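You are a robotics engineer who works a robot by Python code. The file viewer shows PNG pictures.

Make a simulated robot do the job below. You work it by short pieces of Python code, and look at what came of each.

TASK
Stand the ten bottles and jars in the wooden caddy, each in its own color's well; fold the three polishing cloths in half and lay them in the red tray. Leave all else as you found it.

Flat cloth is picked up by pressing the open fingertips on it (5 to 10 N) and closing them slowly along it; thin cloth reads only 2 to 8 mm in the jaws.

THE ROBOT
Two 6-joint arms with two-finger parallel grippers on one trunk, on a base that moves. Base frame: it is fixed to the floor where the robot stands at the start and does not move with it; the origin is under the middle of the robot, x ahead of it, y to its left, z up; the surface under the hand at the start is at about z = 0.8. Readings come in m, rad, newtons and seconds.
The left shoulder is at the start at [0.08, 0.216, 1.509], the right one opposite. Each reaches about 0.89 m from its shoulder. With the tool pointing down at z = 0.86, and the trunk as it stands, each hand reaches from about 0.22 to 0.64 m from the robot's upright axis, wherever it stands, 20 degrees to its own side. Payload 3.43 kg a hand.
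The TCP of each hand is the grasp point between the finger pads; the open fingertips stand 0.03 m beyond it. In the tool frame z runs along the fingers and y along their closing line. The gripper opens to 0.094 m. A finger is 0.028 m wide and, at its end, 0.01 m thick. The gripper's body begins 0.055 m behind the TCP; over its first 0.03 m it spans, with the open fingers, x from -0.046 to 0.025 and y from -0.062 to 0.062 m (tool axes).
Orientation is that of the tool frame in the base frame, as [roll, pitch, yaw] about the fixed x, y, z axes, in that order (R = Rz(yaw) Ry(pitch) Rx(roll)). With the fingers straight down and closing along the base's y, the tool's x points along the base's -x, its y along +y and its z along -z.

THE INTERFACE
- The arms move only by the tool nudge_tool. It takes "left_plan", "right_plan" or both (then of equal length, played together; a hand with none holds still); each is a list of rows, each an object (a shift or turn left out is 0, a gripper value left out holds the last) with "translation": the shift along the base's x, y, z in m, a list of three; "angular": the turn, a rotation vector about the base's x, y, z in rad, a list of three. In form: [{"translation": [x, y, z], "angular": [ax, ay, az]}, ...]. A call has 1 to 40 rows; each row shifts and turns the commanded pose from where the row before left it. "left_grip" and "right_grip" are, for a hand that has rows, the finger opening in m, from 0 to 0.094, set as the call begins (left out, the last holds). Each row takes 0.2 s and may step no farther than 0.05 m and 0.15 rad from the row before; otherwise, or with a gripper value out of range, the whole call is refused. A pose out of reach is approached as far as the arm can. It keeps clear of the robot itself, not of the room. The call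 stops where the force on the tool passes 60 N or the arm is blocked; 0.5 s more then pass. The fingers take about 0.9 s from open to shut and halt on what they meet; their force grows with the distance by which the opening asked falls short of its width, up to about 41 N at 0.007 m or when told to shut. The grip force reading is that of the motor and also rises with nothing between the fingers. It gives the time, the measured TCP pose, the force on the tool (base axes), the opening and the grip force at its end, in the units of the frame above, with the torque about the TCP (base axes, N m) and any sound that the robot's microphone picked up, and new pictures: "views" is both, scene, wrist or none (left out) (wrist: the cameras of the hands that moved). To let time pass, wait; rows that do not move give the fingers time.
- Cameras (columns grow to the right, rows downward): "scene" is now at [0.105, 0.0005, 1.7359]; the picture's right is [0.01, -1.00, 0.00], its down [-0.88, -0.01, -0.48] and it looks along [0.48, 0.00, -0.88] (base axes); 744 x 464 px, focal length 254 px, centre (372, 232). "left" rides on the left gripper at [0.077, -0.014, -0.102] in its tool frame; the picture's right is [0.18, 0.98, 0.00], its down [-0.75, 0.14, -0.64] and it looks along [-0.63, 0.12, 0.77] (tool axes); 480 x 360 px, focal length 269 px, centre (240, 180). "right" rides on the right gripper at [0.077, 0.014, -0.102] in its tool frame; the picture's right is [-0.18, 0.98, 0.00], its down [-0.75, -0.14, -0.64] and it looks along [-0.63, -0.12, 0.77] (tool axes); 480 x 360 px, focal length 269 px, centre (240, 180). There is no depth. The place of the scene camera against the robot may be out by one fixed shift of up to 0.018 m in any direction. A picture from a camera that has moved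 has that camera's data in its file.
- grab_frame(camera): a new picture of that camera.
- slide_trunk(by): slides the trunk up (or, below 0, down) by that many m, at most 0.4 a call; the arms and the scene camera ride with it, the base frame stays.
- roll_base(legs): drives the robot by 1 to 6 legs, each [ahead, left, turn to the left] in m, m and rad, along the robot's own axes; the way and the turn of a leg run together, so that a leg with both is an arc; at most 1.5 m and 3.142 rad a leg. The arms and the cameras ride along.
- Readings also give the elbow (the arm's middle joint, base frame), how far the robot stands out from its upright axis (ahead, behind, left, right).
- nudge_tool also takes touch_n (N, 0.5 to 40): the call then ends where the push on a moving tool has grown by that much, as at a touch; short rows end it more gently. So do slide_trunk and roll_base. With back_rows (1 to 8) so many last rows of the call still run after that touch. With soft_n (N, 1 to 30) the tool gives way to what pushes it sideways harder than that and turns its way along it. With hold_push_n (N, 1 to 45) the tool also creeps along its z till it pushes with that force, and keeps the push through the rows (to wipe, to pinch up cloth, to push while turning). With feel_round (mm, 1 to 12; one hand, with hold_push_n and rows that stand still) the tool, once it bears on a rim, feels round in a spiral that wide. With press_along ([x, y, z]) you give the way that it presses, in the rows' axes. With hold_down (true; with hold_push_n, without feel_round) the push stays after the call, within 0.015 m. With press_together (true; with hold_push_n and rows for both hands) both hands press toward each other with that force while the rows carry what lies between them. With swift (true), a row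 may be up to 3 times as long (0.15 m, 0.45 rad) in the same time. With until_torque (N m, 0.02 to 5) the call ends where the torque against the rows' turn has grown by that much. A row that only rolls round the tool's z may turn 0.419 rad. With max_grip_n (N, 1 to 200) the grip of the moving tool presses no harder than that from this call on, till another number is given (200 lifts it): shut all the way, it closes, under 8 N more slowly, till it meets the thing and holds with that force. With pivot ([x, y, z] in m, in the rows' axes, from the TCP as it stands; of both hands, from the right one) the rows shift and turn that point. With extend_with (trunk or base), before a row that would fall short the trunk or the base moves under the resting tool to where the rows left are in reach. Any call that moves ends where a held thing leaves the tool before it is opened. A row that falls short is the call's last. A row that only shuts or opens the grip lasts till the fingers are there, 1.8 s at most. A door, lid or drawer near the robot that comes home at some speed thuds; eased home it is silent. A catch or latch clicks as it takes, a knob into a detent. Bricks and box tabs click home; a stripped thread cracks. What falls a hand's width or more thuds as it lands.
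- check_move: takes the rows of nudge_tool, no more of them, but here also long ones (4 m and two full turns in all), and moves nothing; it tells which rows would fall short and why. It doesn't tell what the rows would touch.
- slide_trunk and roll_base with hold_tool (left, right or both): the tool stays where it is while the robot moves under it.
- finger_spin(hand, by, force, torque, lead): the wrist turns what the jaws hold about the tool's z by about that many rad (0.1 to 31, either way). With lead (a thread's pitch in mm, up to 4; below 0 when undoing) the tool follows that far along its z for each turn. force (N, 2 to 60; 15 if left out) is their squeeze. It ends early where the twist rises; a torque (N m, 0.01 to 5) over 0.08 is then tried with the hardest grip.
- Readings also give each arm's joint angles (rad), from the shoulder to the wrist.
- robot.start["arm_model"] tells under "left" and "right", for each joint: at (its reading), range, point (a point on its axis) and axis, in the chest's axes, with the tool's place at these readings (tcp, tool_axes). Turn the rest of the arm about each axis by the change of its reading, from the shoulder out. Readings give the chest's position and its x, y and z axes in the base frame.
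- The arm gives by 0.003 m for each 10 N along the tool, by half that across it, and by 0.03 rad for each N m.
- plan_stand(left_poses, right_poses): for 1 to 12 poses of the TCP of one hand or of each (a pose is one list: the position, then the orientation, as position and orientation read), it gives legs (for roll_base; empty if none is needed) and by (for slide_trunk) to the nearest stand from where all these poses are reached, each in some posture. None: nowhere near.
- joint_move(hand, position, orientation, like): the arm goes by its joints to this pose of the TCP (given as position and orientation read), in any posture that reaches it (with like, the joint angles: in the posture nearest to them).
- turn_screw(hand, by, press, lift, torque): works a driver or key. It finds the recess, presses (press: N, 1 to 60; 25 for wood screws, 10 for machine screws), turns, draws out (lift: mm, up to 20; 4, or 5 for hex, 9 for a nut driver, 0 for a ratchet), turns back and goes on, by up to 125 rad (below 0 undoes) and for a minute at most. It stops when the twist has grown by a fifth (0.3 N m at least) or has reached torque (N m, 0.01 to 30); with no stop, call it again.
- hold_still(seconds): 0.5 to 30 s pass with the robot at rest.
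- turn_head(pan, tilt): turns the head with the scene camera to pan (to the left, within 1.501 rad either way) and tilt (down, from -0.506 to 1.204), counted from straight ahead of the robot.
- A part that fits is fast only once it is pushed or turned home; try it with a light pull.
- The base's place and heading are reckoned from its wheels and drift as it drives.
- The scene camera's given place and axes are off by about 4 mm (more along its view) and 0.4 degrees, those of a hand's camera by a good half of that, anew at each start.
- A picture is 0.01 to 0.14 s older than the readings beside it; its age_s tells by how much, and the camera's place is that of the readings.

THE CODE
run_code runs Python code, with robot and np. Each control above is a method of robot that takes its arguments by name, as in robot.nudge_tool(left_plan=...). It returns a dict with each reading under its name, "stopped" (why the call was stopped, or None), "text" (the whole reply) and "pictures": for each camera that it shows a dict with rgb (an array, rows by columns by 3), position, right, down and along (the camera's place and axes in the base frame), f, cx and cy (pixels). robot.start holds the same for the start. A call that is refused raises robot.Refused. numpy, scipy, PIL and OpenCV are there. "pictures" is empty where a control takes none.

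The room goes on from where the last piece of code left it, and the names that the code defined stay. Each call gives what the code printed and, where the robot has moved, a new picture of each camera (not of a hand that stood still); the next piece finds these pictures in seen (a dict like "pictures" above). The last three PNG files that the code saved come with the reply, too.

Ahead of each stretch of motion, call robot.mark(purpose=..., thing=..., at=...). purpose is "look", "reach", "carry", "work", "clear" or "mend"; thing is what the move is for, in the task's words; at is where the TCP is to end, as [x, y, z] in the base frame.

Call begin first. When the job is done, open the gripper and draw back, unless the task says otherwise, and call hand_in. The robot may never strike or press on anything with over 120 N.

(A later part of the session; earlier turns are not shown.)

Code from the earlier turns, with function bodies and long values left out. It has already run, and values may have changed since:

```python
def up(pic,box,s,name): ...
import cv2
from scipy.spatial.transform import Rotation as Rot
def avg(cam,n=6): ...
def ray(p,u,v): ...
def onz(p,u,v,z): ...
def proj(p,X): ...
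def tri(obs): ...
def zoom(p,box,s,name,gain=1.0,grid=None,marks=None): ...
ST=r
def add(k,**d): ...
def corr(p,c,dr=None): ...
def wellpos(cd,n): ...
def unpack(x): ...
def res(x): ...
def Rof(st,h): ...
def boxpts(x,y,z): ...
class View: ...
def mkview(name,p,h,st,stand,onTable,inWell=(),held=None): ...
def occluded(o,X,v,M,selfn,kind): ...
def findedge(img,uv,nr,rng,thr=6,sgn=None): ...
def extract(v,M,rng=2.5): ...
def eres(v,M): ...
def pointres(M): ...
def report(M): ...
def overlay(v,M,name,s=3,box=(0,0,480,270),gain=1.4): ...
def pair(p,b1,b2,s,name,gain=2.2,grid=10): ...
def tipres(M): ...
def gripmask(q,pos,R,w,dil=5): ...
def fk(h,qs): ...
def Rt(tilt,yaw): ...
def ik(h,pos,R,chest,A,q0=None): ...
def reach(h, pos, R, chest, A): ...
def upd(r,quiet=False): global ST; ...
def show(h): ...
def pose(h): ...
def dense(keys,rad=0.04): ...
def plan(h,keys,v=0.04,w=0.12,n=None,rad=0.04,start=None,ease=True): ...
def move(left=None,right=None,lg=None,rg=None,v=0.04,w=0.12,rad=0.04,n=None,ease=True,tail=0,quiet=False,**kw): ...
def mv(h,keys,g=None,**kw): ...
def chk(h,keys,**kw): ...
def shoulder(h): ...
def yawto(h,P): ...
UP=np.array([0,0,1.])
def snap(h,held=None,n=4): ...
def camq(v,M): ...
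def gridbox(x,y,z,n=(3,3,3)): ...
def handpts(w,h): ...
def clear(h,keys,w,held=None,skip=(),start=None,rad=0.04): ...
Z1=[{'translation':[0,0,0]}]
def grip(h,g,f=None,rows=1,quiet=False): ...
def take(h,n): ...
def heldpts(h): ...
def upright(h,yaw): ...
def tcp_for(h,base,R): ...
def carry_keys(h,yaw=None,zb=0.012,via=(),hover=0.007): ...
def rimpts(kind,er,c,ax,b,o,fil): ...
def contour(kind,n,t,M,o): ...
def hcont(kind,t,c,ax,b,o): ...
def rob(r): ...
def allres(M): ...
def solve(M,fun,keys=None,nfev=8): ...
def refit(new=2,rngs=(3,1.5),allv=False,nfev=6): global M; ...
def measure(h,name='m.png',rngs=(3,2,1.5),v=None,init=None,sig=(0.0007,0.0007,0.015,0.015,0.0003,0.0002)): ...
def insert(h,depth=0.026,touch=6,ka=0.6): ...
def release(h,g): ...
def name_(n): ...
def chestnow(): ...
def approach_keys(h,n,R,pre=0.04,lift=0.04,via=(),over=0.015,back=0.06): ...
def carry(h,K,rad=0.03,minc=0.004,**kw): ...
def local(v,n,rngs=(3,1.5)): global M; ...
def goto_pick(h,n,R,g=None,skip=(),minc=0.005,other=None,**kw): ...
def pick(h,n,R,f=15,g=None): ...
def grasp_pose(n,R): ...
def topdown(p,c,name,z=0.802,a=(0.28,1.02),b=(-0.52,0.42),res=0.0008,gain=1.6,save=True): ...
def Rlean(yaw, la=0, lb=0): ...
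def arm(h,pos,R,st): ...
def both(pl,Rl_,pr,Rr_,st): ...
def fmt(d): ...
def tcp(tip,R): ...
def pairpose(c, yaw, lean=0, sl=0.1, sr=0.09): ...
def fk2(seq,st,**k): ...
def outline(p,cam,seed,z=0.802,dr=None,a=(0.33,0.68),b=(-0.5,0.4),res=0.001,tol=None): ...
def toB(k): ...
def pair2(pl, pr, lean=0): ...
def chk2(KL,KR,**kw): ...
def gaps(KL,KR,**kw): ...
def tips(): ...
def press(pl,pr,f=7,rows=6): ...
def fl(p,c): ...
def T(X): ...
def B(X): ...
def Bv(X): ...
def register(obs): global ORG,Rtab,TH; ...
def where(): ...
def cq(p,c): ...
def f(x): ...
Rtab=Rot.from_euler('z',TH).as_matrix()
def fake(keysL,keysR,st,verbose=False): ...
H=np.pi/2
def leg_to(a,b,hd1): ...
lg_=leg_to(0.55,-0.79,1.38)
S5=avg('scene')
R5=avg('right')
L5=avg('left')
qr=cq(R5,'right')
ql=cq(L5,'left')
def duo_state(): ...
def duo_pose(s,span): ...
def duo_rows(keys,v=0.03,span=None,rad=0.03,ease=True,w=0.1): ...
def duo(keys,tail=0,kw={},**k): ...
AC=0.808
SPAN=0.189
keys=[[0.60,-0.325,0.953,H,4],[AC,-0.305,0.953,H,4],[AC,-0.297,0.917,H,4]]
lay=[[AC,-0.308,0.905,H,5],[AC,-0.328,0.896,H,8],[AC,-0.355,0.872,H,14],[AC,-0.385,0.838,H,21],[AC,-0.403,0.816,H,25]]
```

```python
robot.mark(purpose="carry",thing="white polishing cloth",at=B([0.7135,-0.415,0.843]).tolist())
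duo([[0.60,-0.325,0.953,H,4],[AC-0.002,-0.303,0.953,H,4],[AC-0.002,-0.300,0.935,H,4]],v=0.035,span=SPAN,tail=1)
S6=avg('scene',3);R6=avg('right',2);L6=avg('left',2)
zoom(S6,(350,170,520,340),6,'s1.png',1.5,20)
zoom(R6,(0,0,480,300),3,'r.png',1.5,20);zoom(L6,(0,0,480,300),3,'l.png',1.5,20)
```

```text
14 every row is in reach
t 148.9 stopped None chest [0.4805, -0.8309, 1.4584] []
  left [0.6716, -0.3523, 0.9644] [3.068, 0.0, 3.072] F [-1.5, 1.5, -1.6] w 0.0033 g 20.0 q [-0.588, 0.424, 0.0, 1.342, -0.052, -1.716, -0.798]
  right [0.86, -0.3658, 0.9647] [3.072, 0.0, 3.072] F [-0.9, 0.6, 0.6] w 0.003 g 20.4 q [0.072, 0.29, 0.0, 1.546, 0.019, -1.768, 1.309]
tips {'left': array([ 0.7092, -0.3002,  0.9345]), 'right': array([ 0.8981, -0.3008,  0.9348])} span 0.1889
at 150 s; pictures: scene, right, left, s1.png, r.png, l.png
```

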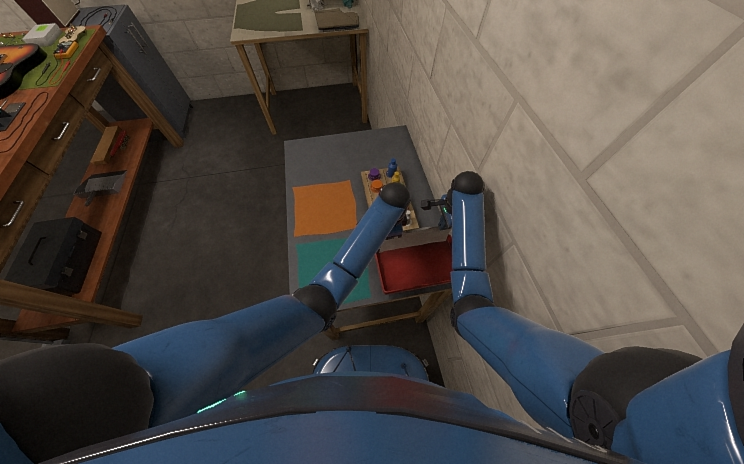

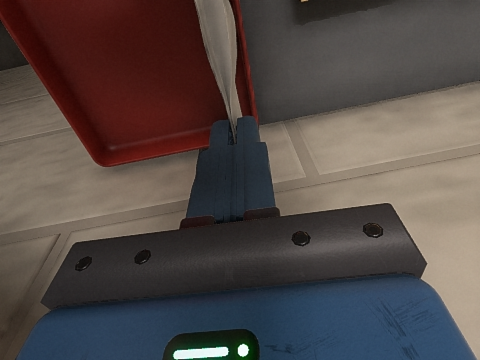

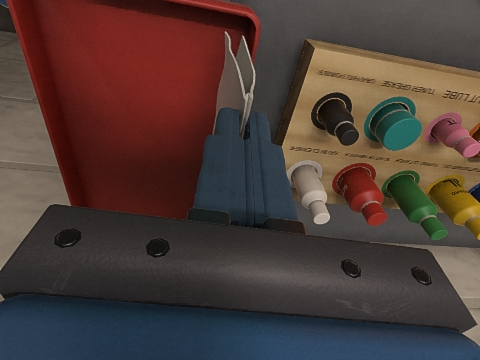

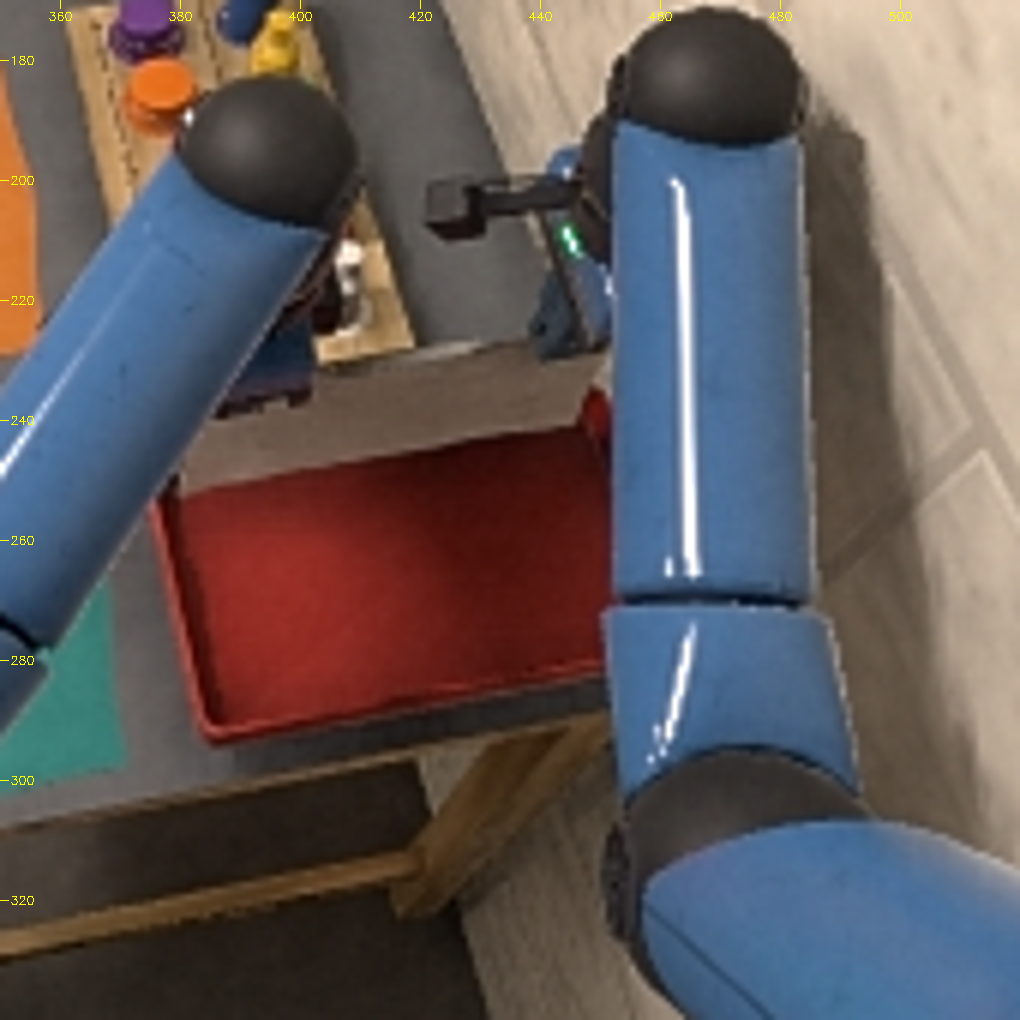

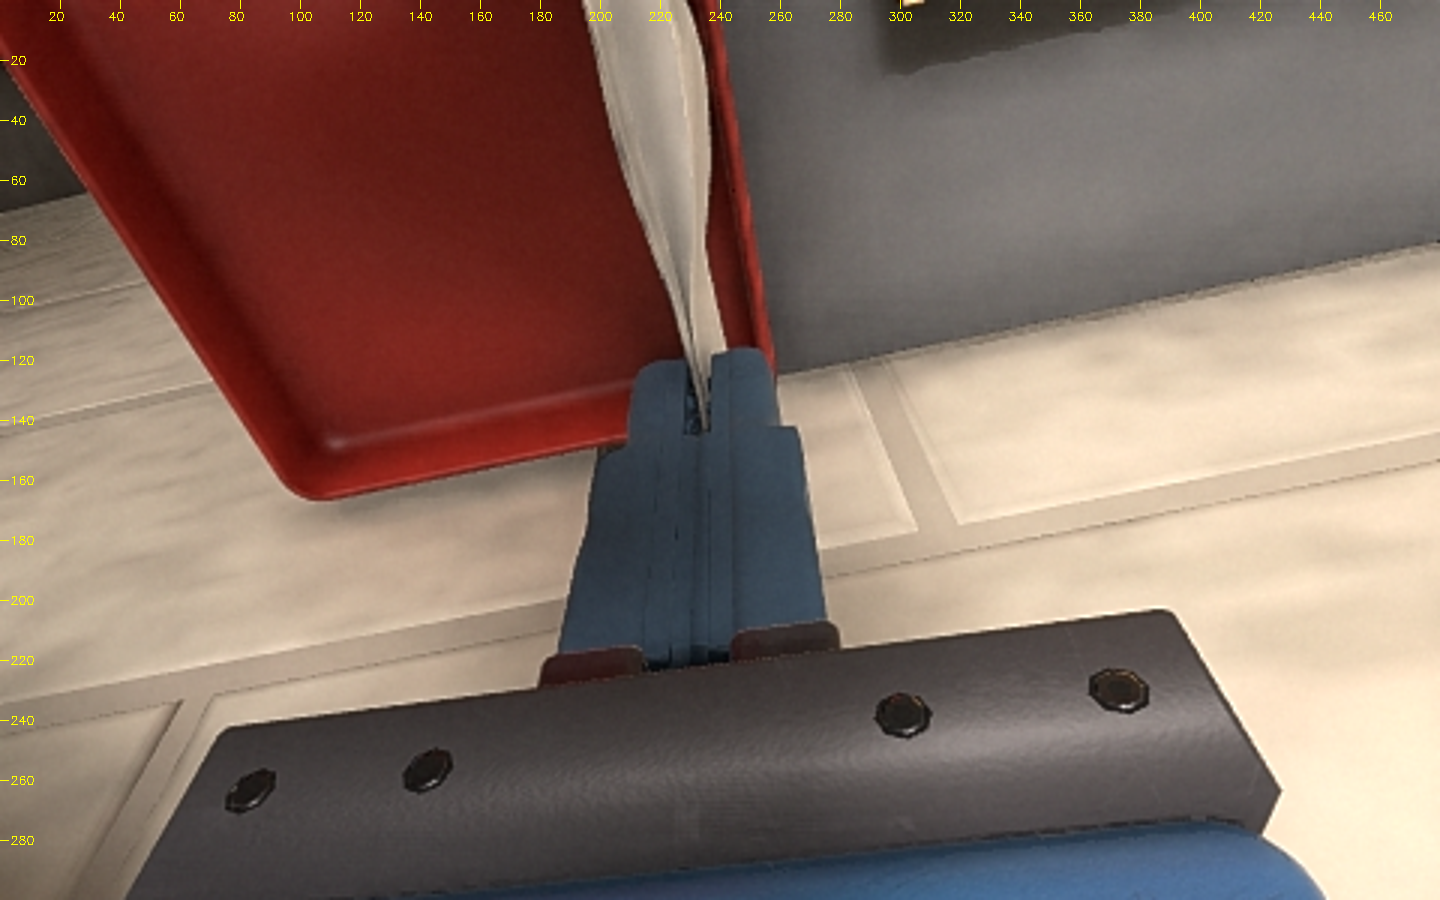

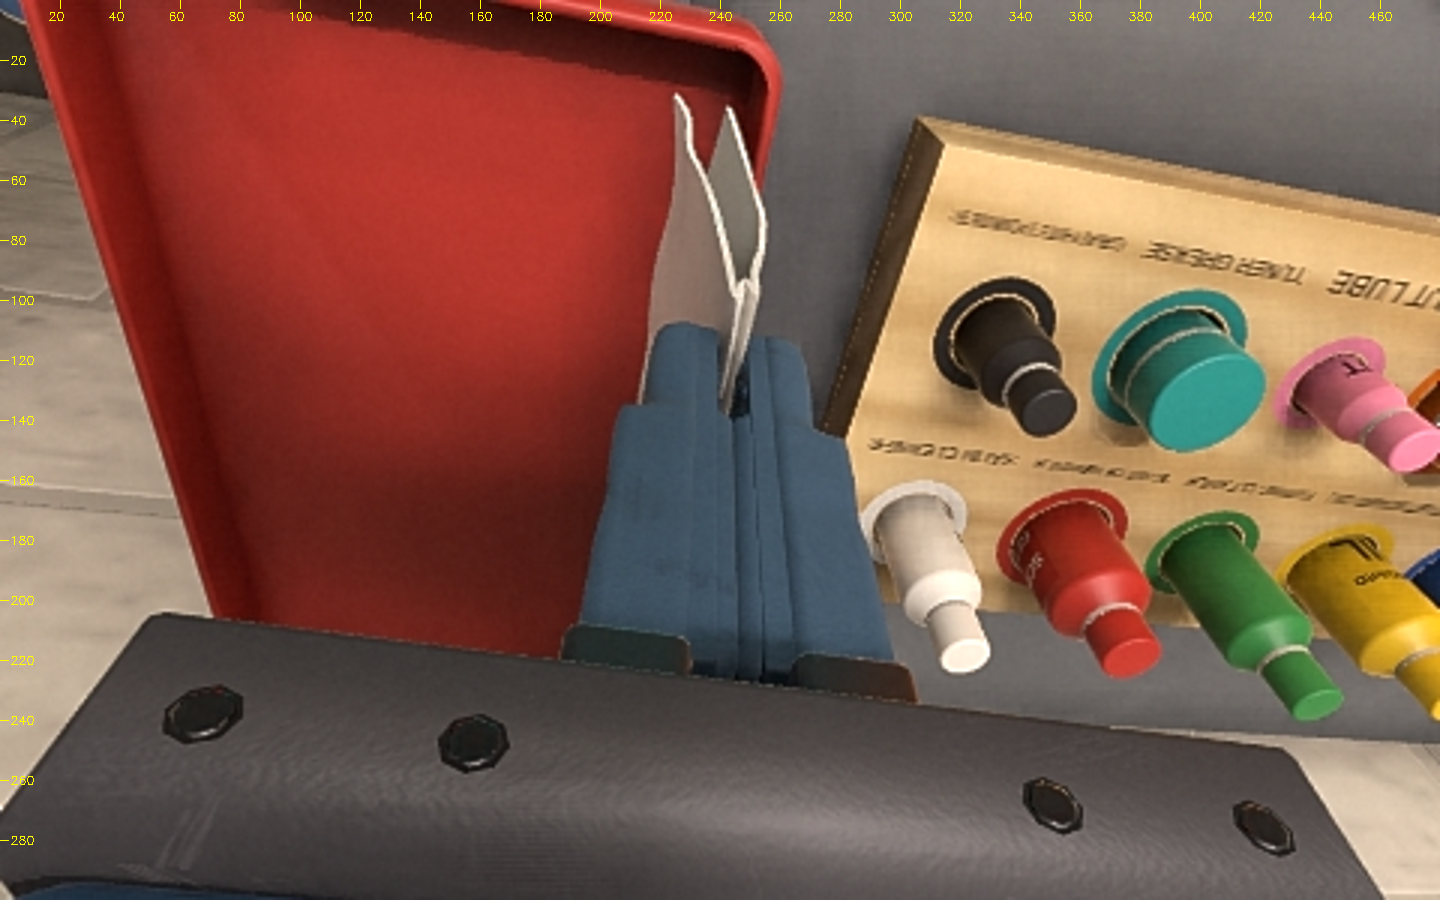

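```python
qr=cq(R6,'right');ql=cq(L6,'left');qs=cq(S6,'scene')
for n,q,u,v,z in (('near rim in',ql,200,7,0.832),('near rim in',ql,240,17,0.832),('left rim in',ql,254,35,0.832),('right rim in',ql,28,45,0.832),('right rim in',ql,62,165,0.832),('far rim',qr,150,158,0.832),('far rim',qr,195,149,0.832),('left rim in',qr,243,50,0.832),('right rim in',qr,45,78,0.832),
  ('floor near',ql,200,21,0.804),('floor far',qr,160,138,0.806),('floor right',qr,62,75,0.805),('corner1',ql,225.3,31,0.833),('corner2',ql,242.3,35,0.833),('cadNR',ql,314.5,48.3,0.8348)): print(n,T(onz(q,u,v,z)))
print(T(tri([(ql,225.3,31),(qs,380.3,252.8)])[0]),T(onz(qs,446.5,240.5,0.833)),T(onz(qs,380.3,252.8,0.833)))
```

```text
near rim in [ 0.669 -0.329  0.832]
near rim in [ 0.6702 -0.2992  0.832 ]
left rim in [ 0.6803 -0.2863  0.832 ]
right rim in [ 0.7155 -0.4537  0.832 ]
right rim in [ 0.83   -0.4549  0.832 ]
far rim [ 0.9603 -0.4009  0.832 ]
far rim [ 0.9602 -0.3517  0.832 ]
left rim in [ 0.8757 -0.2851  0.832 ]
right rim in [ 0.8636 -0.4537  0.832 ]
floor near [ 0.683  -0.3289  0.804 ]
floor far [ 0.9531 -0.3914  0.806 ]
floor right [ 0.8697 -0.4549  0.805 ]
corner1 [ 0.6811 -0.3087  0.833 ]
corner2 [ 0.6816 -0.2954  0.833 ]
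cadNR [ 0.681  -0.2363  0.8348]
[ 0.6825 -0.3083  0.827 ] [ 0.9358 -0.3087  0.833 ] [ 0.682  -0.3109  0.833 ]
at 150 s; pictures: none, as the robot has not moved
```

```python
def laykeys(dz=0,db=0): return [[AC,-0.298+db,0.917+dz,H,4],[AC,-0.309+db,0.907+dz,H,5],[AC,-0.329+db,0.897+dz,H,8],[AC,-0.356+db,0.873+dz,H,14],[AC,-0.386+db,0.839+dz,H,21],[AC,-0.404+db,0.817+dz,H,25]]
duo(laykeys(),v=0.015,span=SPAN,tail=1)
def look3(box=(350,190,520,340)):
    global Sx,Rx,Lx
    Sx=avg('scene',3);Rx=avg('right',2);Lx=avg('left',2)
    zoom(Sx,box,6,'s1.png',1.6,20);zoom(Rx,(0,0,480,260),3,'r.png',1.5,20);zoom(Lx,(0,0,480,260),3,'l.png',1.5,20)
look3()
```

```text
14 every row is in reach
t 152.9 stopped None chest [0.4805, -0.8308, 1.4584] []
  left [0.6682, -0.4665, 0.8446] [2.71, 0.002, 3.075] F [0.4, 0.3, -0.3] w 0.0032 g 20.4 q [-0.932, 0.136, 0.0, 1.319, -0.405, -1.283, -0.358]
  right [0.8568, -0.4792, 0.8443] [2.709, 0.003, 3.07] F [-0.6, 0.9, 0.8] w 0.003 g 20.5 q [0.257, -0.185, 0.0, 1.669, 0.202, -1.096, 1.063]
tips {'left': array([ 0.7136, -0.404 ,  0.8174]), 'right': array([ 0.9028, -0.4037,  0.8171])} span 0.1891
at 153 s; pictures: scene, right, left, s1.png, r.png, l.png
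```

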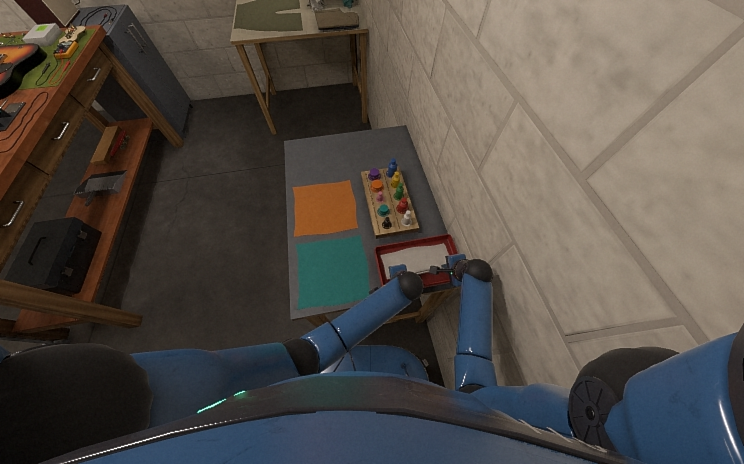

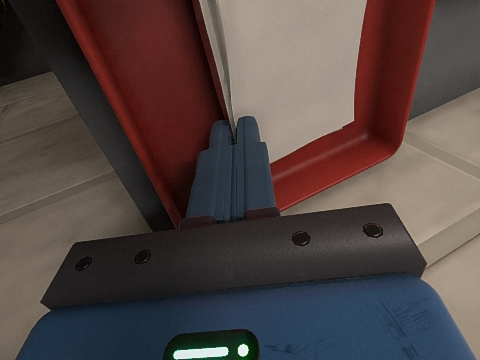

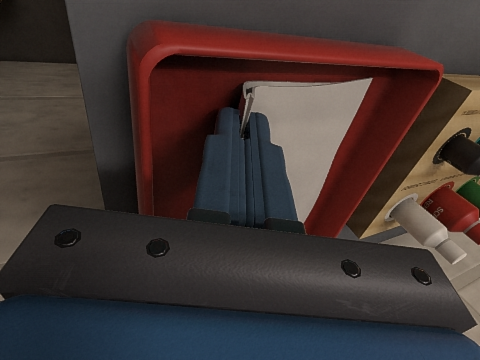

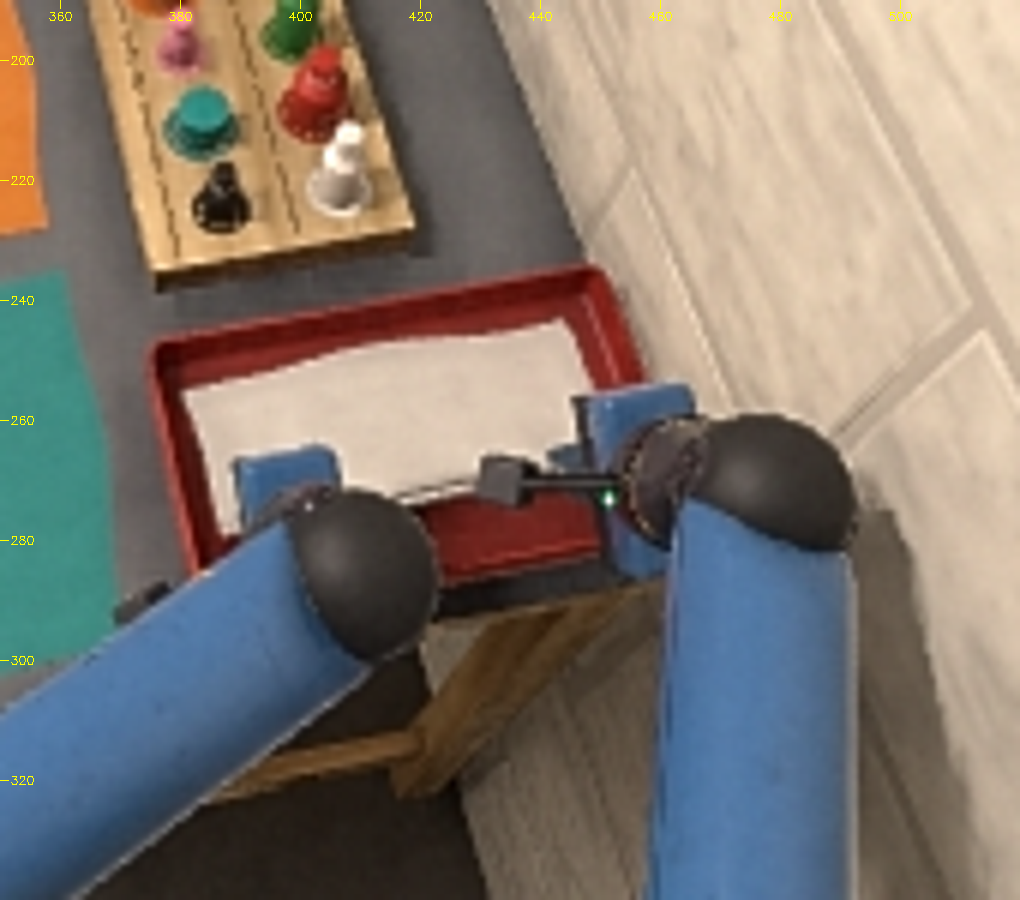

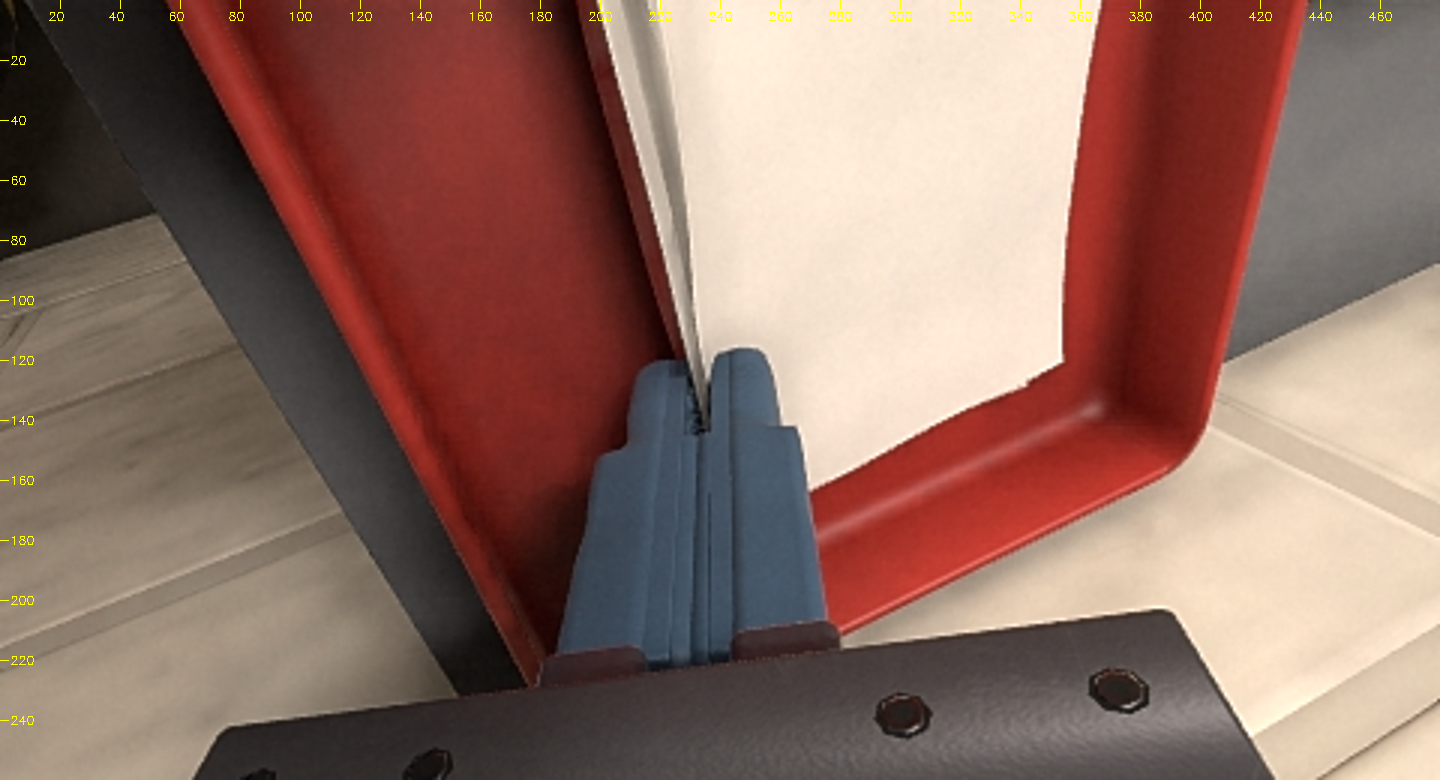

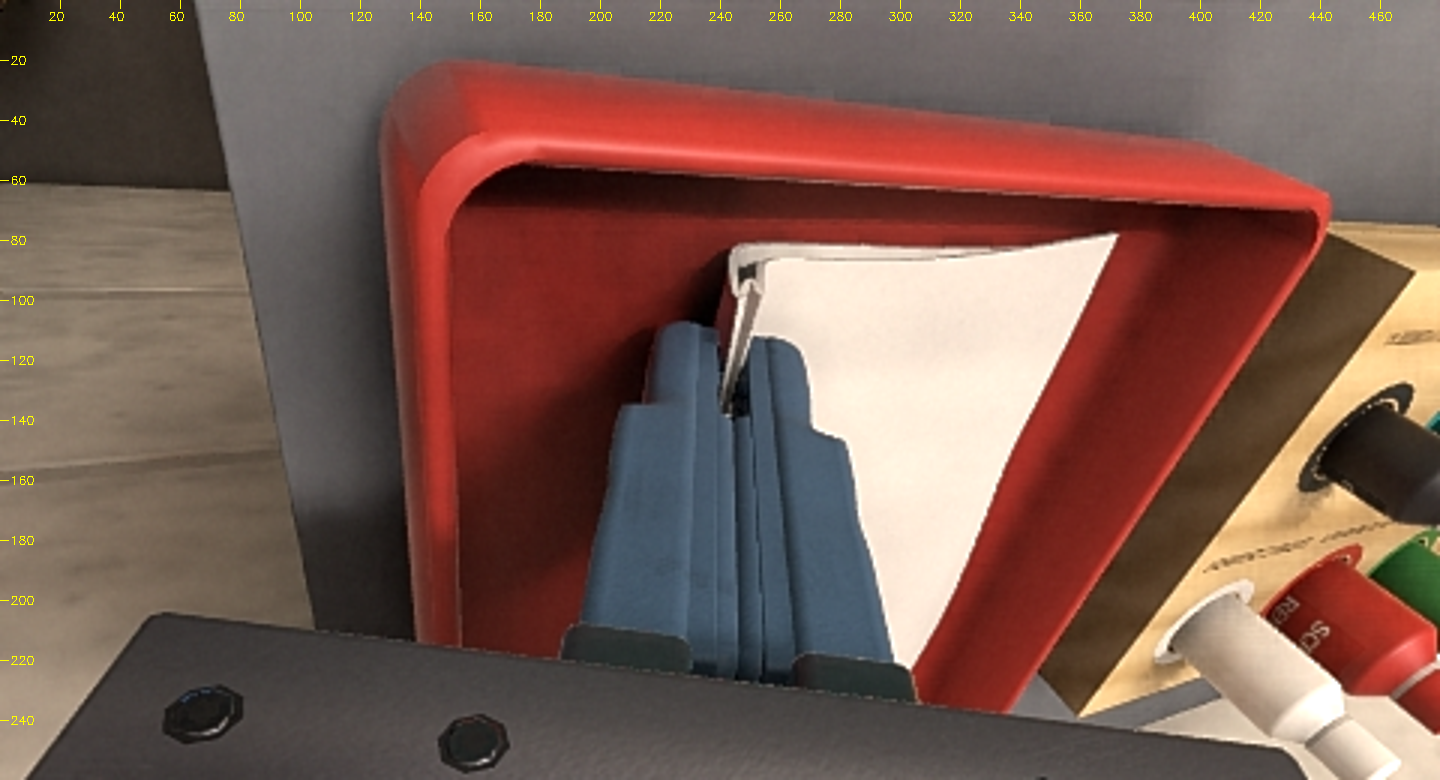

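```python
robot.mark(purpose="clear",thing="white polishing cloth",at=B([0.7135,-0.425,0.91]).tolist())
upd(robot.nudge_tool(left_plan=Z1,right_plan=Z1,left_grip=0.02,right_grip=0.02));show('left');show('right')
duo([[AC,-0.421,0.850,H,25],[AC-0.01,-0.415,0.885,H,14]],v=0.02,span=SPAN)
look3()
```

```text
t 153.6 stopped None chest [0.4806, -0.8309, 1.4584] []
  left [0.6684, -0.4662, 0.8443] [2.71, 0.002, 3.077] F [-0.5, 0.0, -0.7] w 0.0202 g 0.1 q [-0.93, 0.136, 0.0, 1.318, -0.403, -1.281, -0.358]
  right [0.8569, -0.479, 0.8447] [2.709, 0.003, 3.07] F [0.0, 0.8, 0.7] w 0.02 g 0.0 q [0.257, -0.185, 0.0, 1.669, 0.202, -1.096, 1.063]
6 every row is in reach
t 155.3 stopped None chest [0.4803, -0.8314, 1.4584] []
  left [0.6575, -0.4723, 0.9151] [2.892, 0.004, 3.067] F [1.1, 2.3, 0.2] w 0.0202 g 0.1 q [-0.855, 0.122, 0.0, 1.597, -0.213, -1.59, -0.545]
  right [0.8464, -0.4848, 0.9147] [2.896, 0.002, 3.079] F [-0.4, -0.1, 1.0] w 0.02 g 0.1 q [0.188, -0.138, 0.0, 1.883, 0.093, -1.517, 1.189]
tips {'left': array([ 0.7035, -0.4156,  0.886 ]), 'right': array([ 0.8927, -0.4153,  0.8856])} span 0.1892
at 155 s; pictures: scene, right, left, s1.png, r.png, l.png
```

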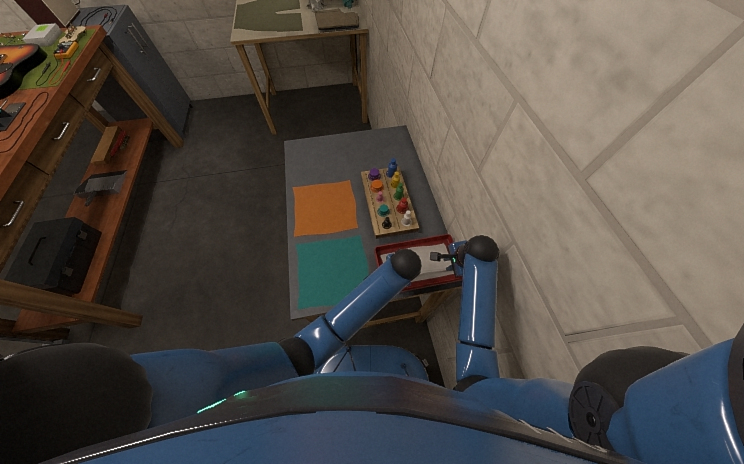

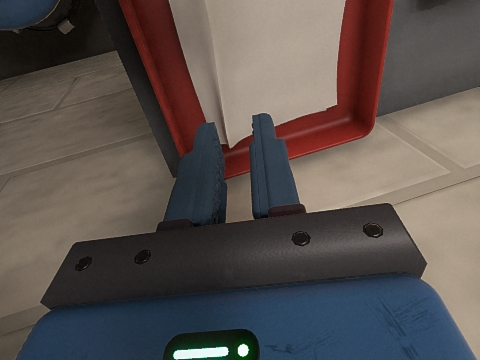

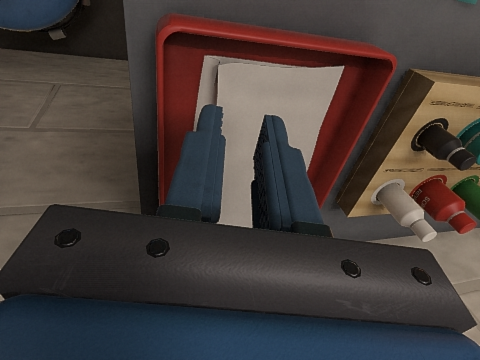

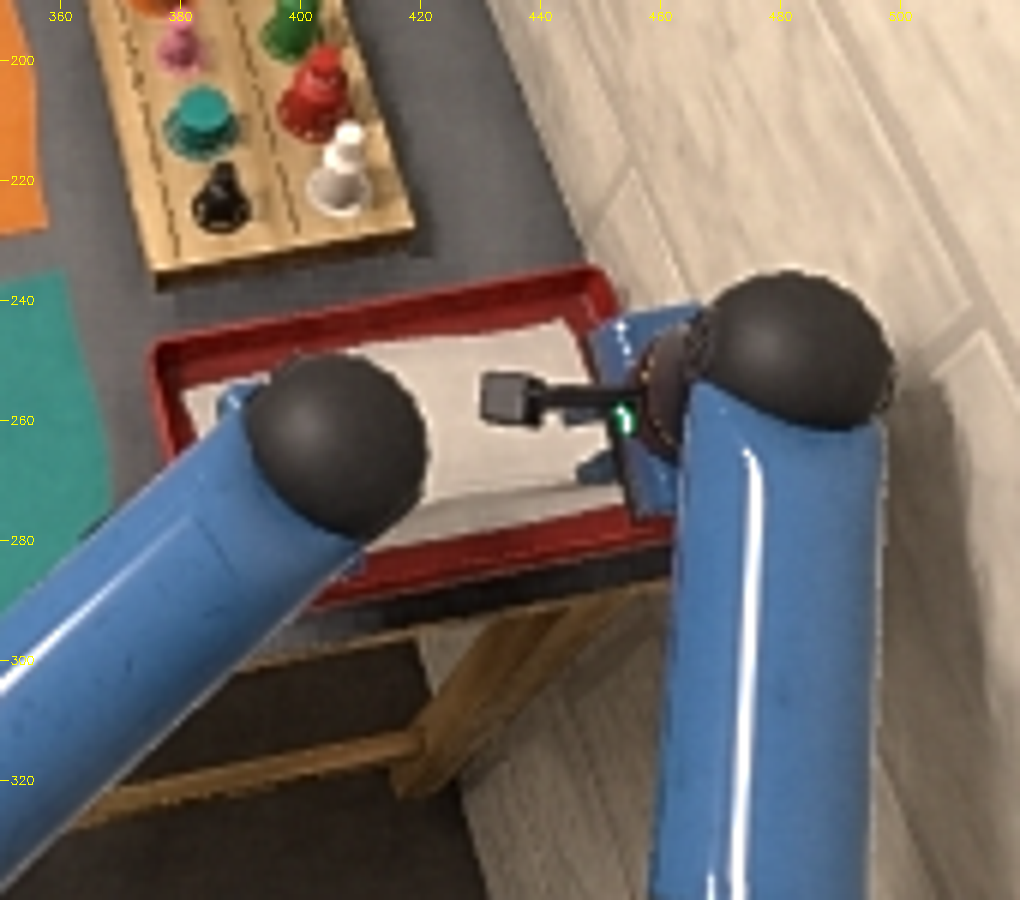

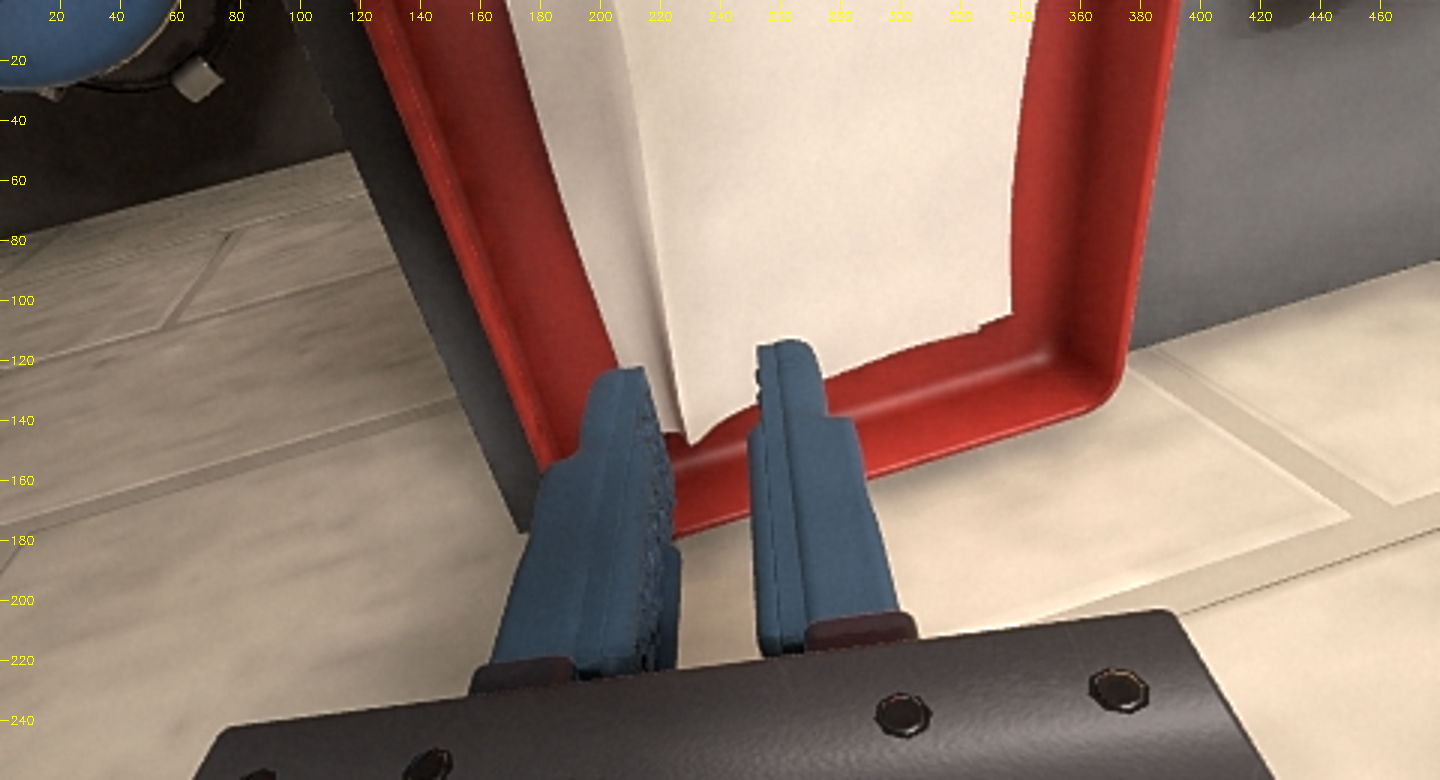

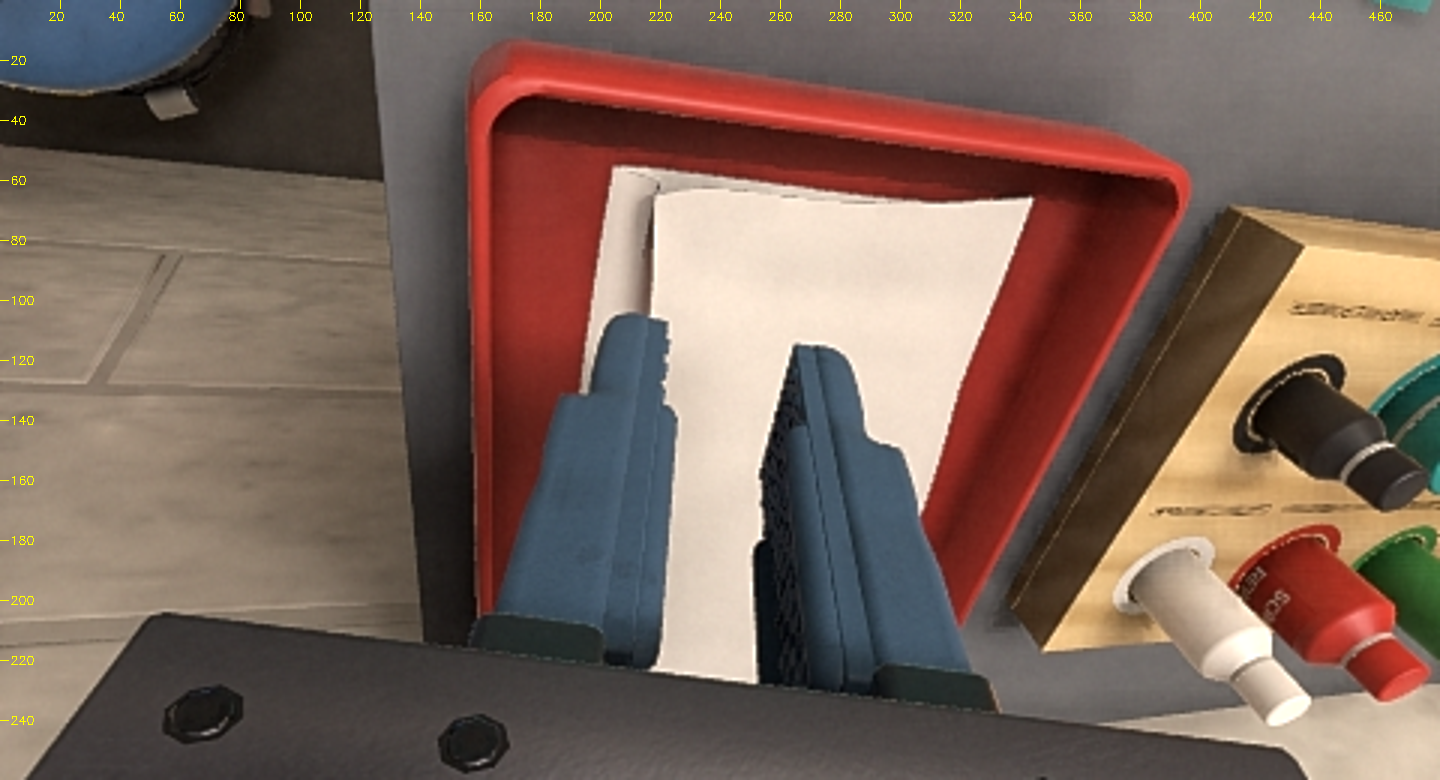

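```python
qr=cq(Rx,'right');ql=cq(Lx,'left');qs=cq(Sx,'scene')
zoom(Lx,(190,45,270,105),14,'l.png',1.4,10);zoom(Rx,(190,90,270,160),12,'r.png',1.4,10)
for n,q,u,v in (('bottom fold L',ql,204,55.5),('top fold L',ql,218,64.5),('free L',ql,344,65.7),('top fold R',qr,230.5,148.5),('bottom fold R',qr,170,2),('top fold R2',qr,205,5),('free top R',qr,337,104.5),('free bot R',qr,326,110.5)):
    print(n,[T(onz(q,u,v,z))[:2].round(4).tolist() for z in(0.806,0.812,0.82)])
topdown(Sx,'scene','s1.png',z=0.808,a=(0.62,1.0),b=(-0.5,-0.24),res=0.0004)
```

```text
bottom fold L [[0.6889, -0.4242], [0.6871, -0.4252], [0.6847, -0.4266]]
top fold L [[0.6941, -0.4132], [0.6922, -0.4146], [0.6896, -0.4165]]
free L [[0.6845, -0.3067], [0.6829, -0.3112], [0.6807, -0.3173]]
top fold R [[0.9476, -0.4131], [0.9438, -0.4137], [0.9387, -0.4145]]
bottom fold R [[0.825, -0.4294], [0.8245, -0.4295], [0.824, -0.4297]]
top fold R2 [[0.8313, -0.4071], [0.8307, -0.4078], [0.8299, -0.4088]]
free top R [[0.9339, -0.304], [0.9305, -0.3075], [0.9259, -0.3123]]
free bot R [[0.9369, -0.3152], [0.9334, -0.3185], [0.9287, -0.3228]]
at 155 s; pictures: l.png, r.png, s1.png
```

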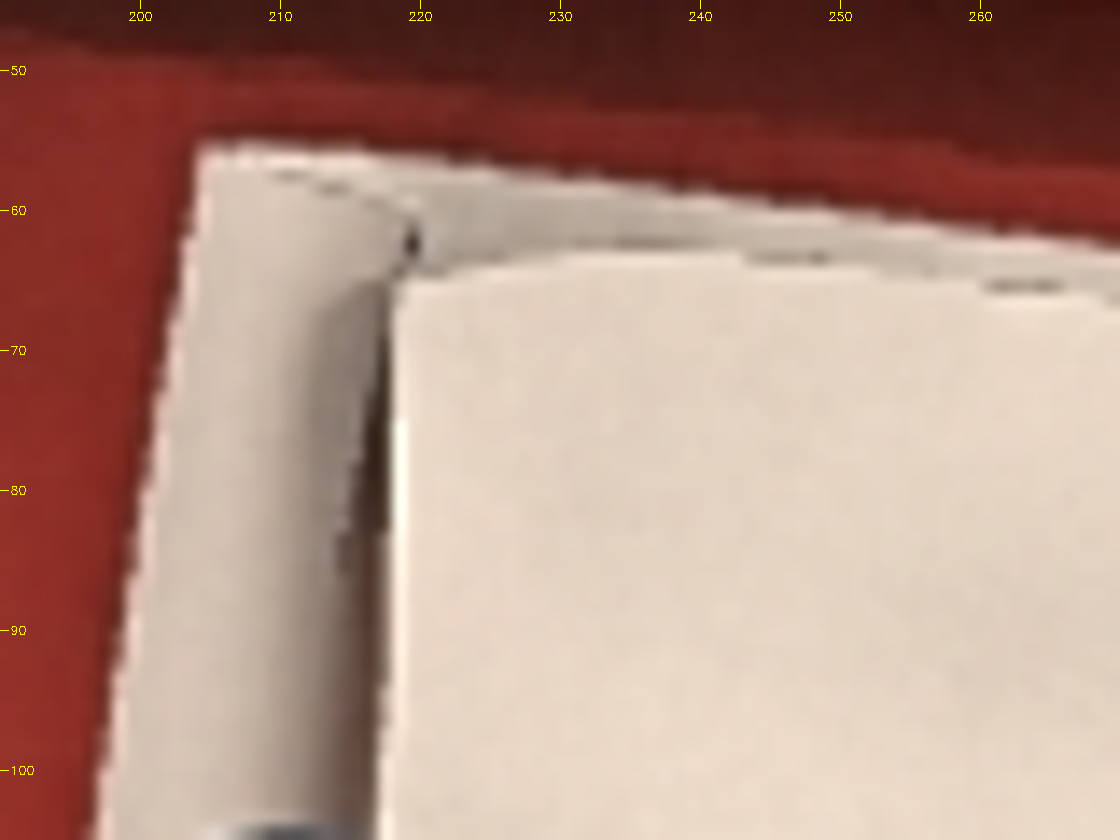

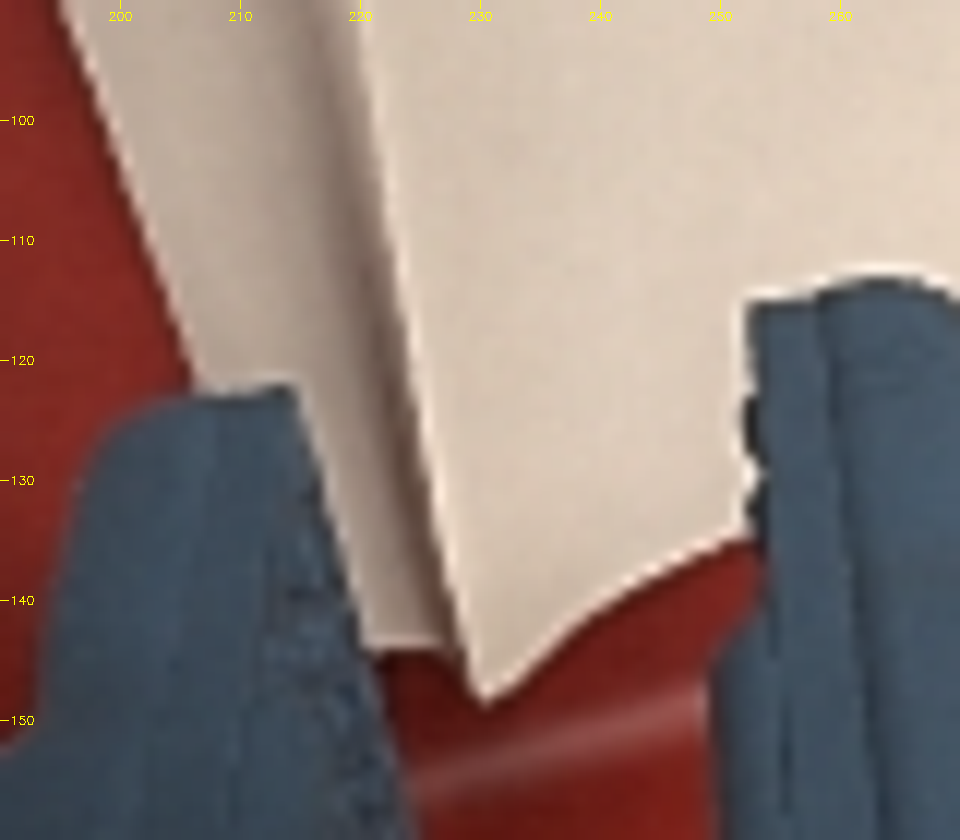

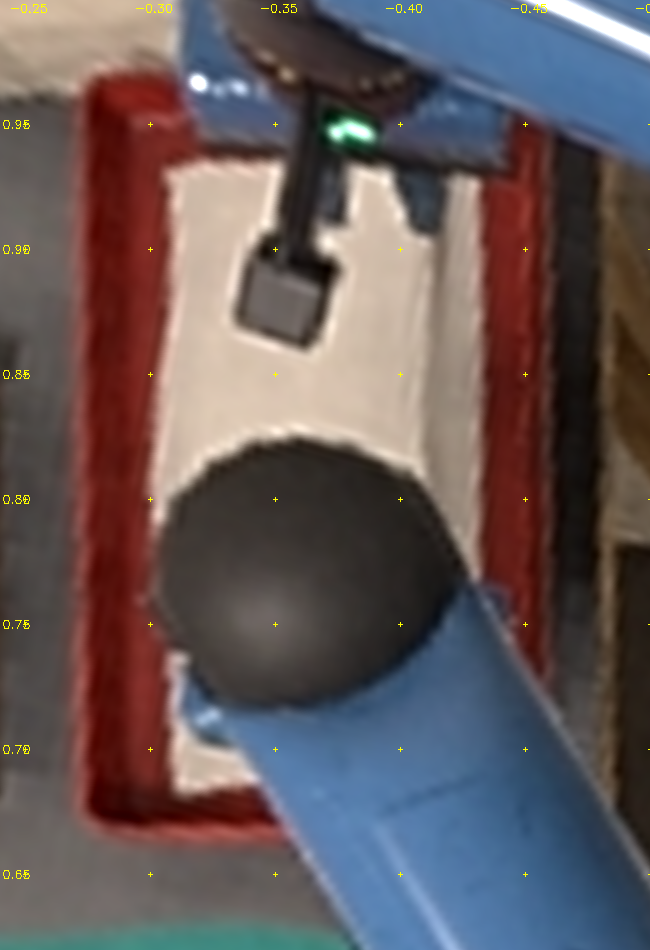

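```python
def outline(p,cam,seed,z=0.802,a=(0.33,0.68),b=(-0.5,0.4),res=0.001):
    im,aa,bb=topdown(p,cam,None,z=z,a=a,b=b,res=res,save=False);A=aa[:,0];Bb=bb[0]
    i,j=np.argmin(abs(A-seed[0])),np.argmin(abs(Bb-seed[1]));f={'orange':im[...,0]-im[...,2],'teal':im[...,1]-im[...,0]}[seed[2]]
    m=(f>f[i,j]/2).astype(np.uint8);n,lab=cv2.connectedComponents(m);return lab==lab[i,j],A,Bb
def midline(p,seed):
    m,A,Bb=outline(p,'scene',seed)
    for a_ in (0.385,0.403,0.45,0.5,0.55,0.593,0.612):
        k=np.argmin(abs(A-a_));x=Bb[m[k]]
        if len(x): print(a_,x.min().round(3),x.max().round(3),((x.min()+x.max())/2).round(4))
    k=np.argmin(abs(Bb-seed[1]));print('ends',A[m[:,k]].min().round(3),A[m[:,k]].max().round(3))
midline(Sx,(0.45,-0.328,'teal'));midline(Sx,(0.5,-0.045,'orange'))
TL=np.array([0.403,-0.324,0.802]);TR=np.array([0.593,-0.331,0.802])
def duo_key(pl,pr,dz=0,lean=0): d=pl-pr;return [*((pl+pr)/2+dz*UP),np.arctan2(-d[0],d[1]),lean]
keys=[[0.70,-0.385,0.895,H,6],duo_key(TL,TR,0.075),duo_key(TL,TR,0.015)]
print(robot.check_move(**duo_rows(keys,v=0.04,span=0.19))['text'])
```

```text
0.385 -0.449 -0.202 -0.3255
0.403 -0.449 -0.204 -0.3265
0.45 -0.452 -0.205 -0.3285
0.5 -0.483 -0.207 -0.345
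0.55 -0.452 -0.212 -0.332
0.593 -0.427 -0.211 -0.319
0.612 -0.413 -0.21 -0.3115
ends 0.377 0.629
0.385 -0.167 0.082 -0.0425
0.403 -0.167 0.08 -0.0435
0.45 -0.172 0.08 -0.046
0.5 -0.178 0.078 -0.05
0.55 -0.177 0.073 -0.052
0.593 -0.174 0.073 -0.0505
0.612 -0.174 0.075 -0.0495
ends 0.377 0.631
every row is in reach
at 155 s; pictures: scene
```

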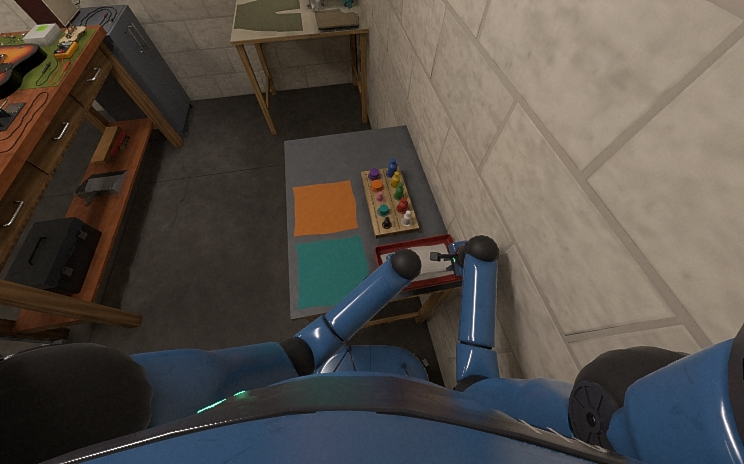

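```python
TL=np.array([0.403,-0.3255,0.802]);TR=np.array([0.593,-0.332,0.802])
robot.mark(purpose="reach",thing="teal polishing cloth",at=(B(TL)+0.03*UP).tolist())
duo([[0.70,-0.385,0.895,H,6],duo_key(TL,TR,0.075),duo_key(TL,TR,0.015)],v=0.04,span=0.19,kw=dict(left_grip=0.06,right_grip=0.06))
def wristcheck(b):
    global Sx,Rx,Lx
    Sx=avg('scene',3);Rx=avg('right',2);Lx=avg('left',2)
    topdown(Rx,'right','r.png',a=(0.48,0.68),b=b,res=0.0004);topdown(Lx,'left','l.png',a=(0.33,0.53),b=b,res=0.0004)
    topdown(Sx,'scene','s1.png',z=0.808,a=(0.62,1.0),b=(-0.5,-0.24),res=0.0005)
def edges(p,cam,kind,alist,bmid):
    im,aa,bb=topdown(p,cam,None,a=(0.33,0.68),b=(bmid-0.15,bmid+0.15),res=0.0005,save=False);A=aa[:,0];Bb=bb[0];s=im.sum(-1)+5
    f={'orange':(im[...,0]-im[...,2])/s,'teal':(im[...,1]-im[...,0])/s}[kind];m=f>{'orange':0.22,'teal':0.1}[kind]
    for a_ in alist:
        x=Bb[m[np.argmin(abs(A-a_))]]
        if len(x): print(cam,a_,x.min().round(4),x.max().round(4),'mid',((x.min()+x.max())/2).round(4),'len',(x.max()-x.min()).round(4))
wristcheck((-0.48,-0.18))
edges(Lx,'left','teal',(0.385,0.403,0.42),-0.328);edges(Rx,'right','teal',(0.575,0.593,0.612),-0.328)
```

```text
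12 every row is in reach
t 158.7 stopped None chest [0.4802, -0.8308, 1.4584] []
  left [0.3653, -0.3543, 0.8461] [-3.138, -0.004, 3.042] F [0.7, -2.5, -1.4] w 0.0602 g 0.0 q [0.054, -0.007, 0.0, 1.553, -0.002, -1.55, -1.461]
  right [0.5537, -0.3738, 0.8465] [3.136, -0.002, 3.035] F [-0.4, 0.1, 1.6] w 0.06 g 0.1 q [-0.606, 0.326, 0.0, 1.124, 0.0, -1.443, 2.021]
tips {'left': array([ 0.4036, -0.3254,  0.8161]), 'right': array([ 0.593 , -0.3317,  0.8165])} span 0.1895
left 0.385 -0.448 -0.2 mid -0.324 len 0.248
left 0.403 -0.4485 -0.2015 mid -0.325 len 0.247
left 0.42 -0.449 -0.2025 mid -0.3258 len 0.2465
right 0.575 -0.4555 -0.21 mid -0.3328 len 0.2455
right 0.593 -0.4545 -0.209 mid -0.3318 len 0.2455
right 0.612 -0.454 -0.208 mid -0.331 len 0.246
at 159 s; pictures: scene, right, left, r.png, l.png, s1.png
```

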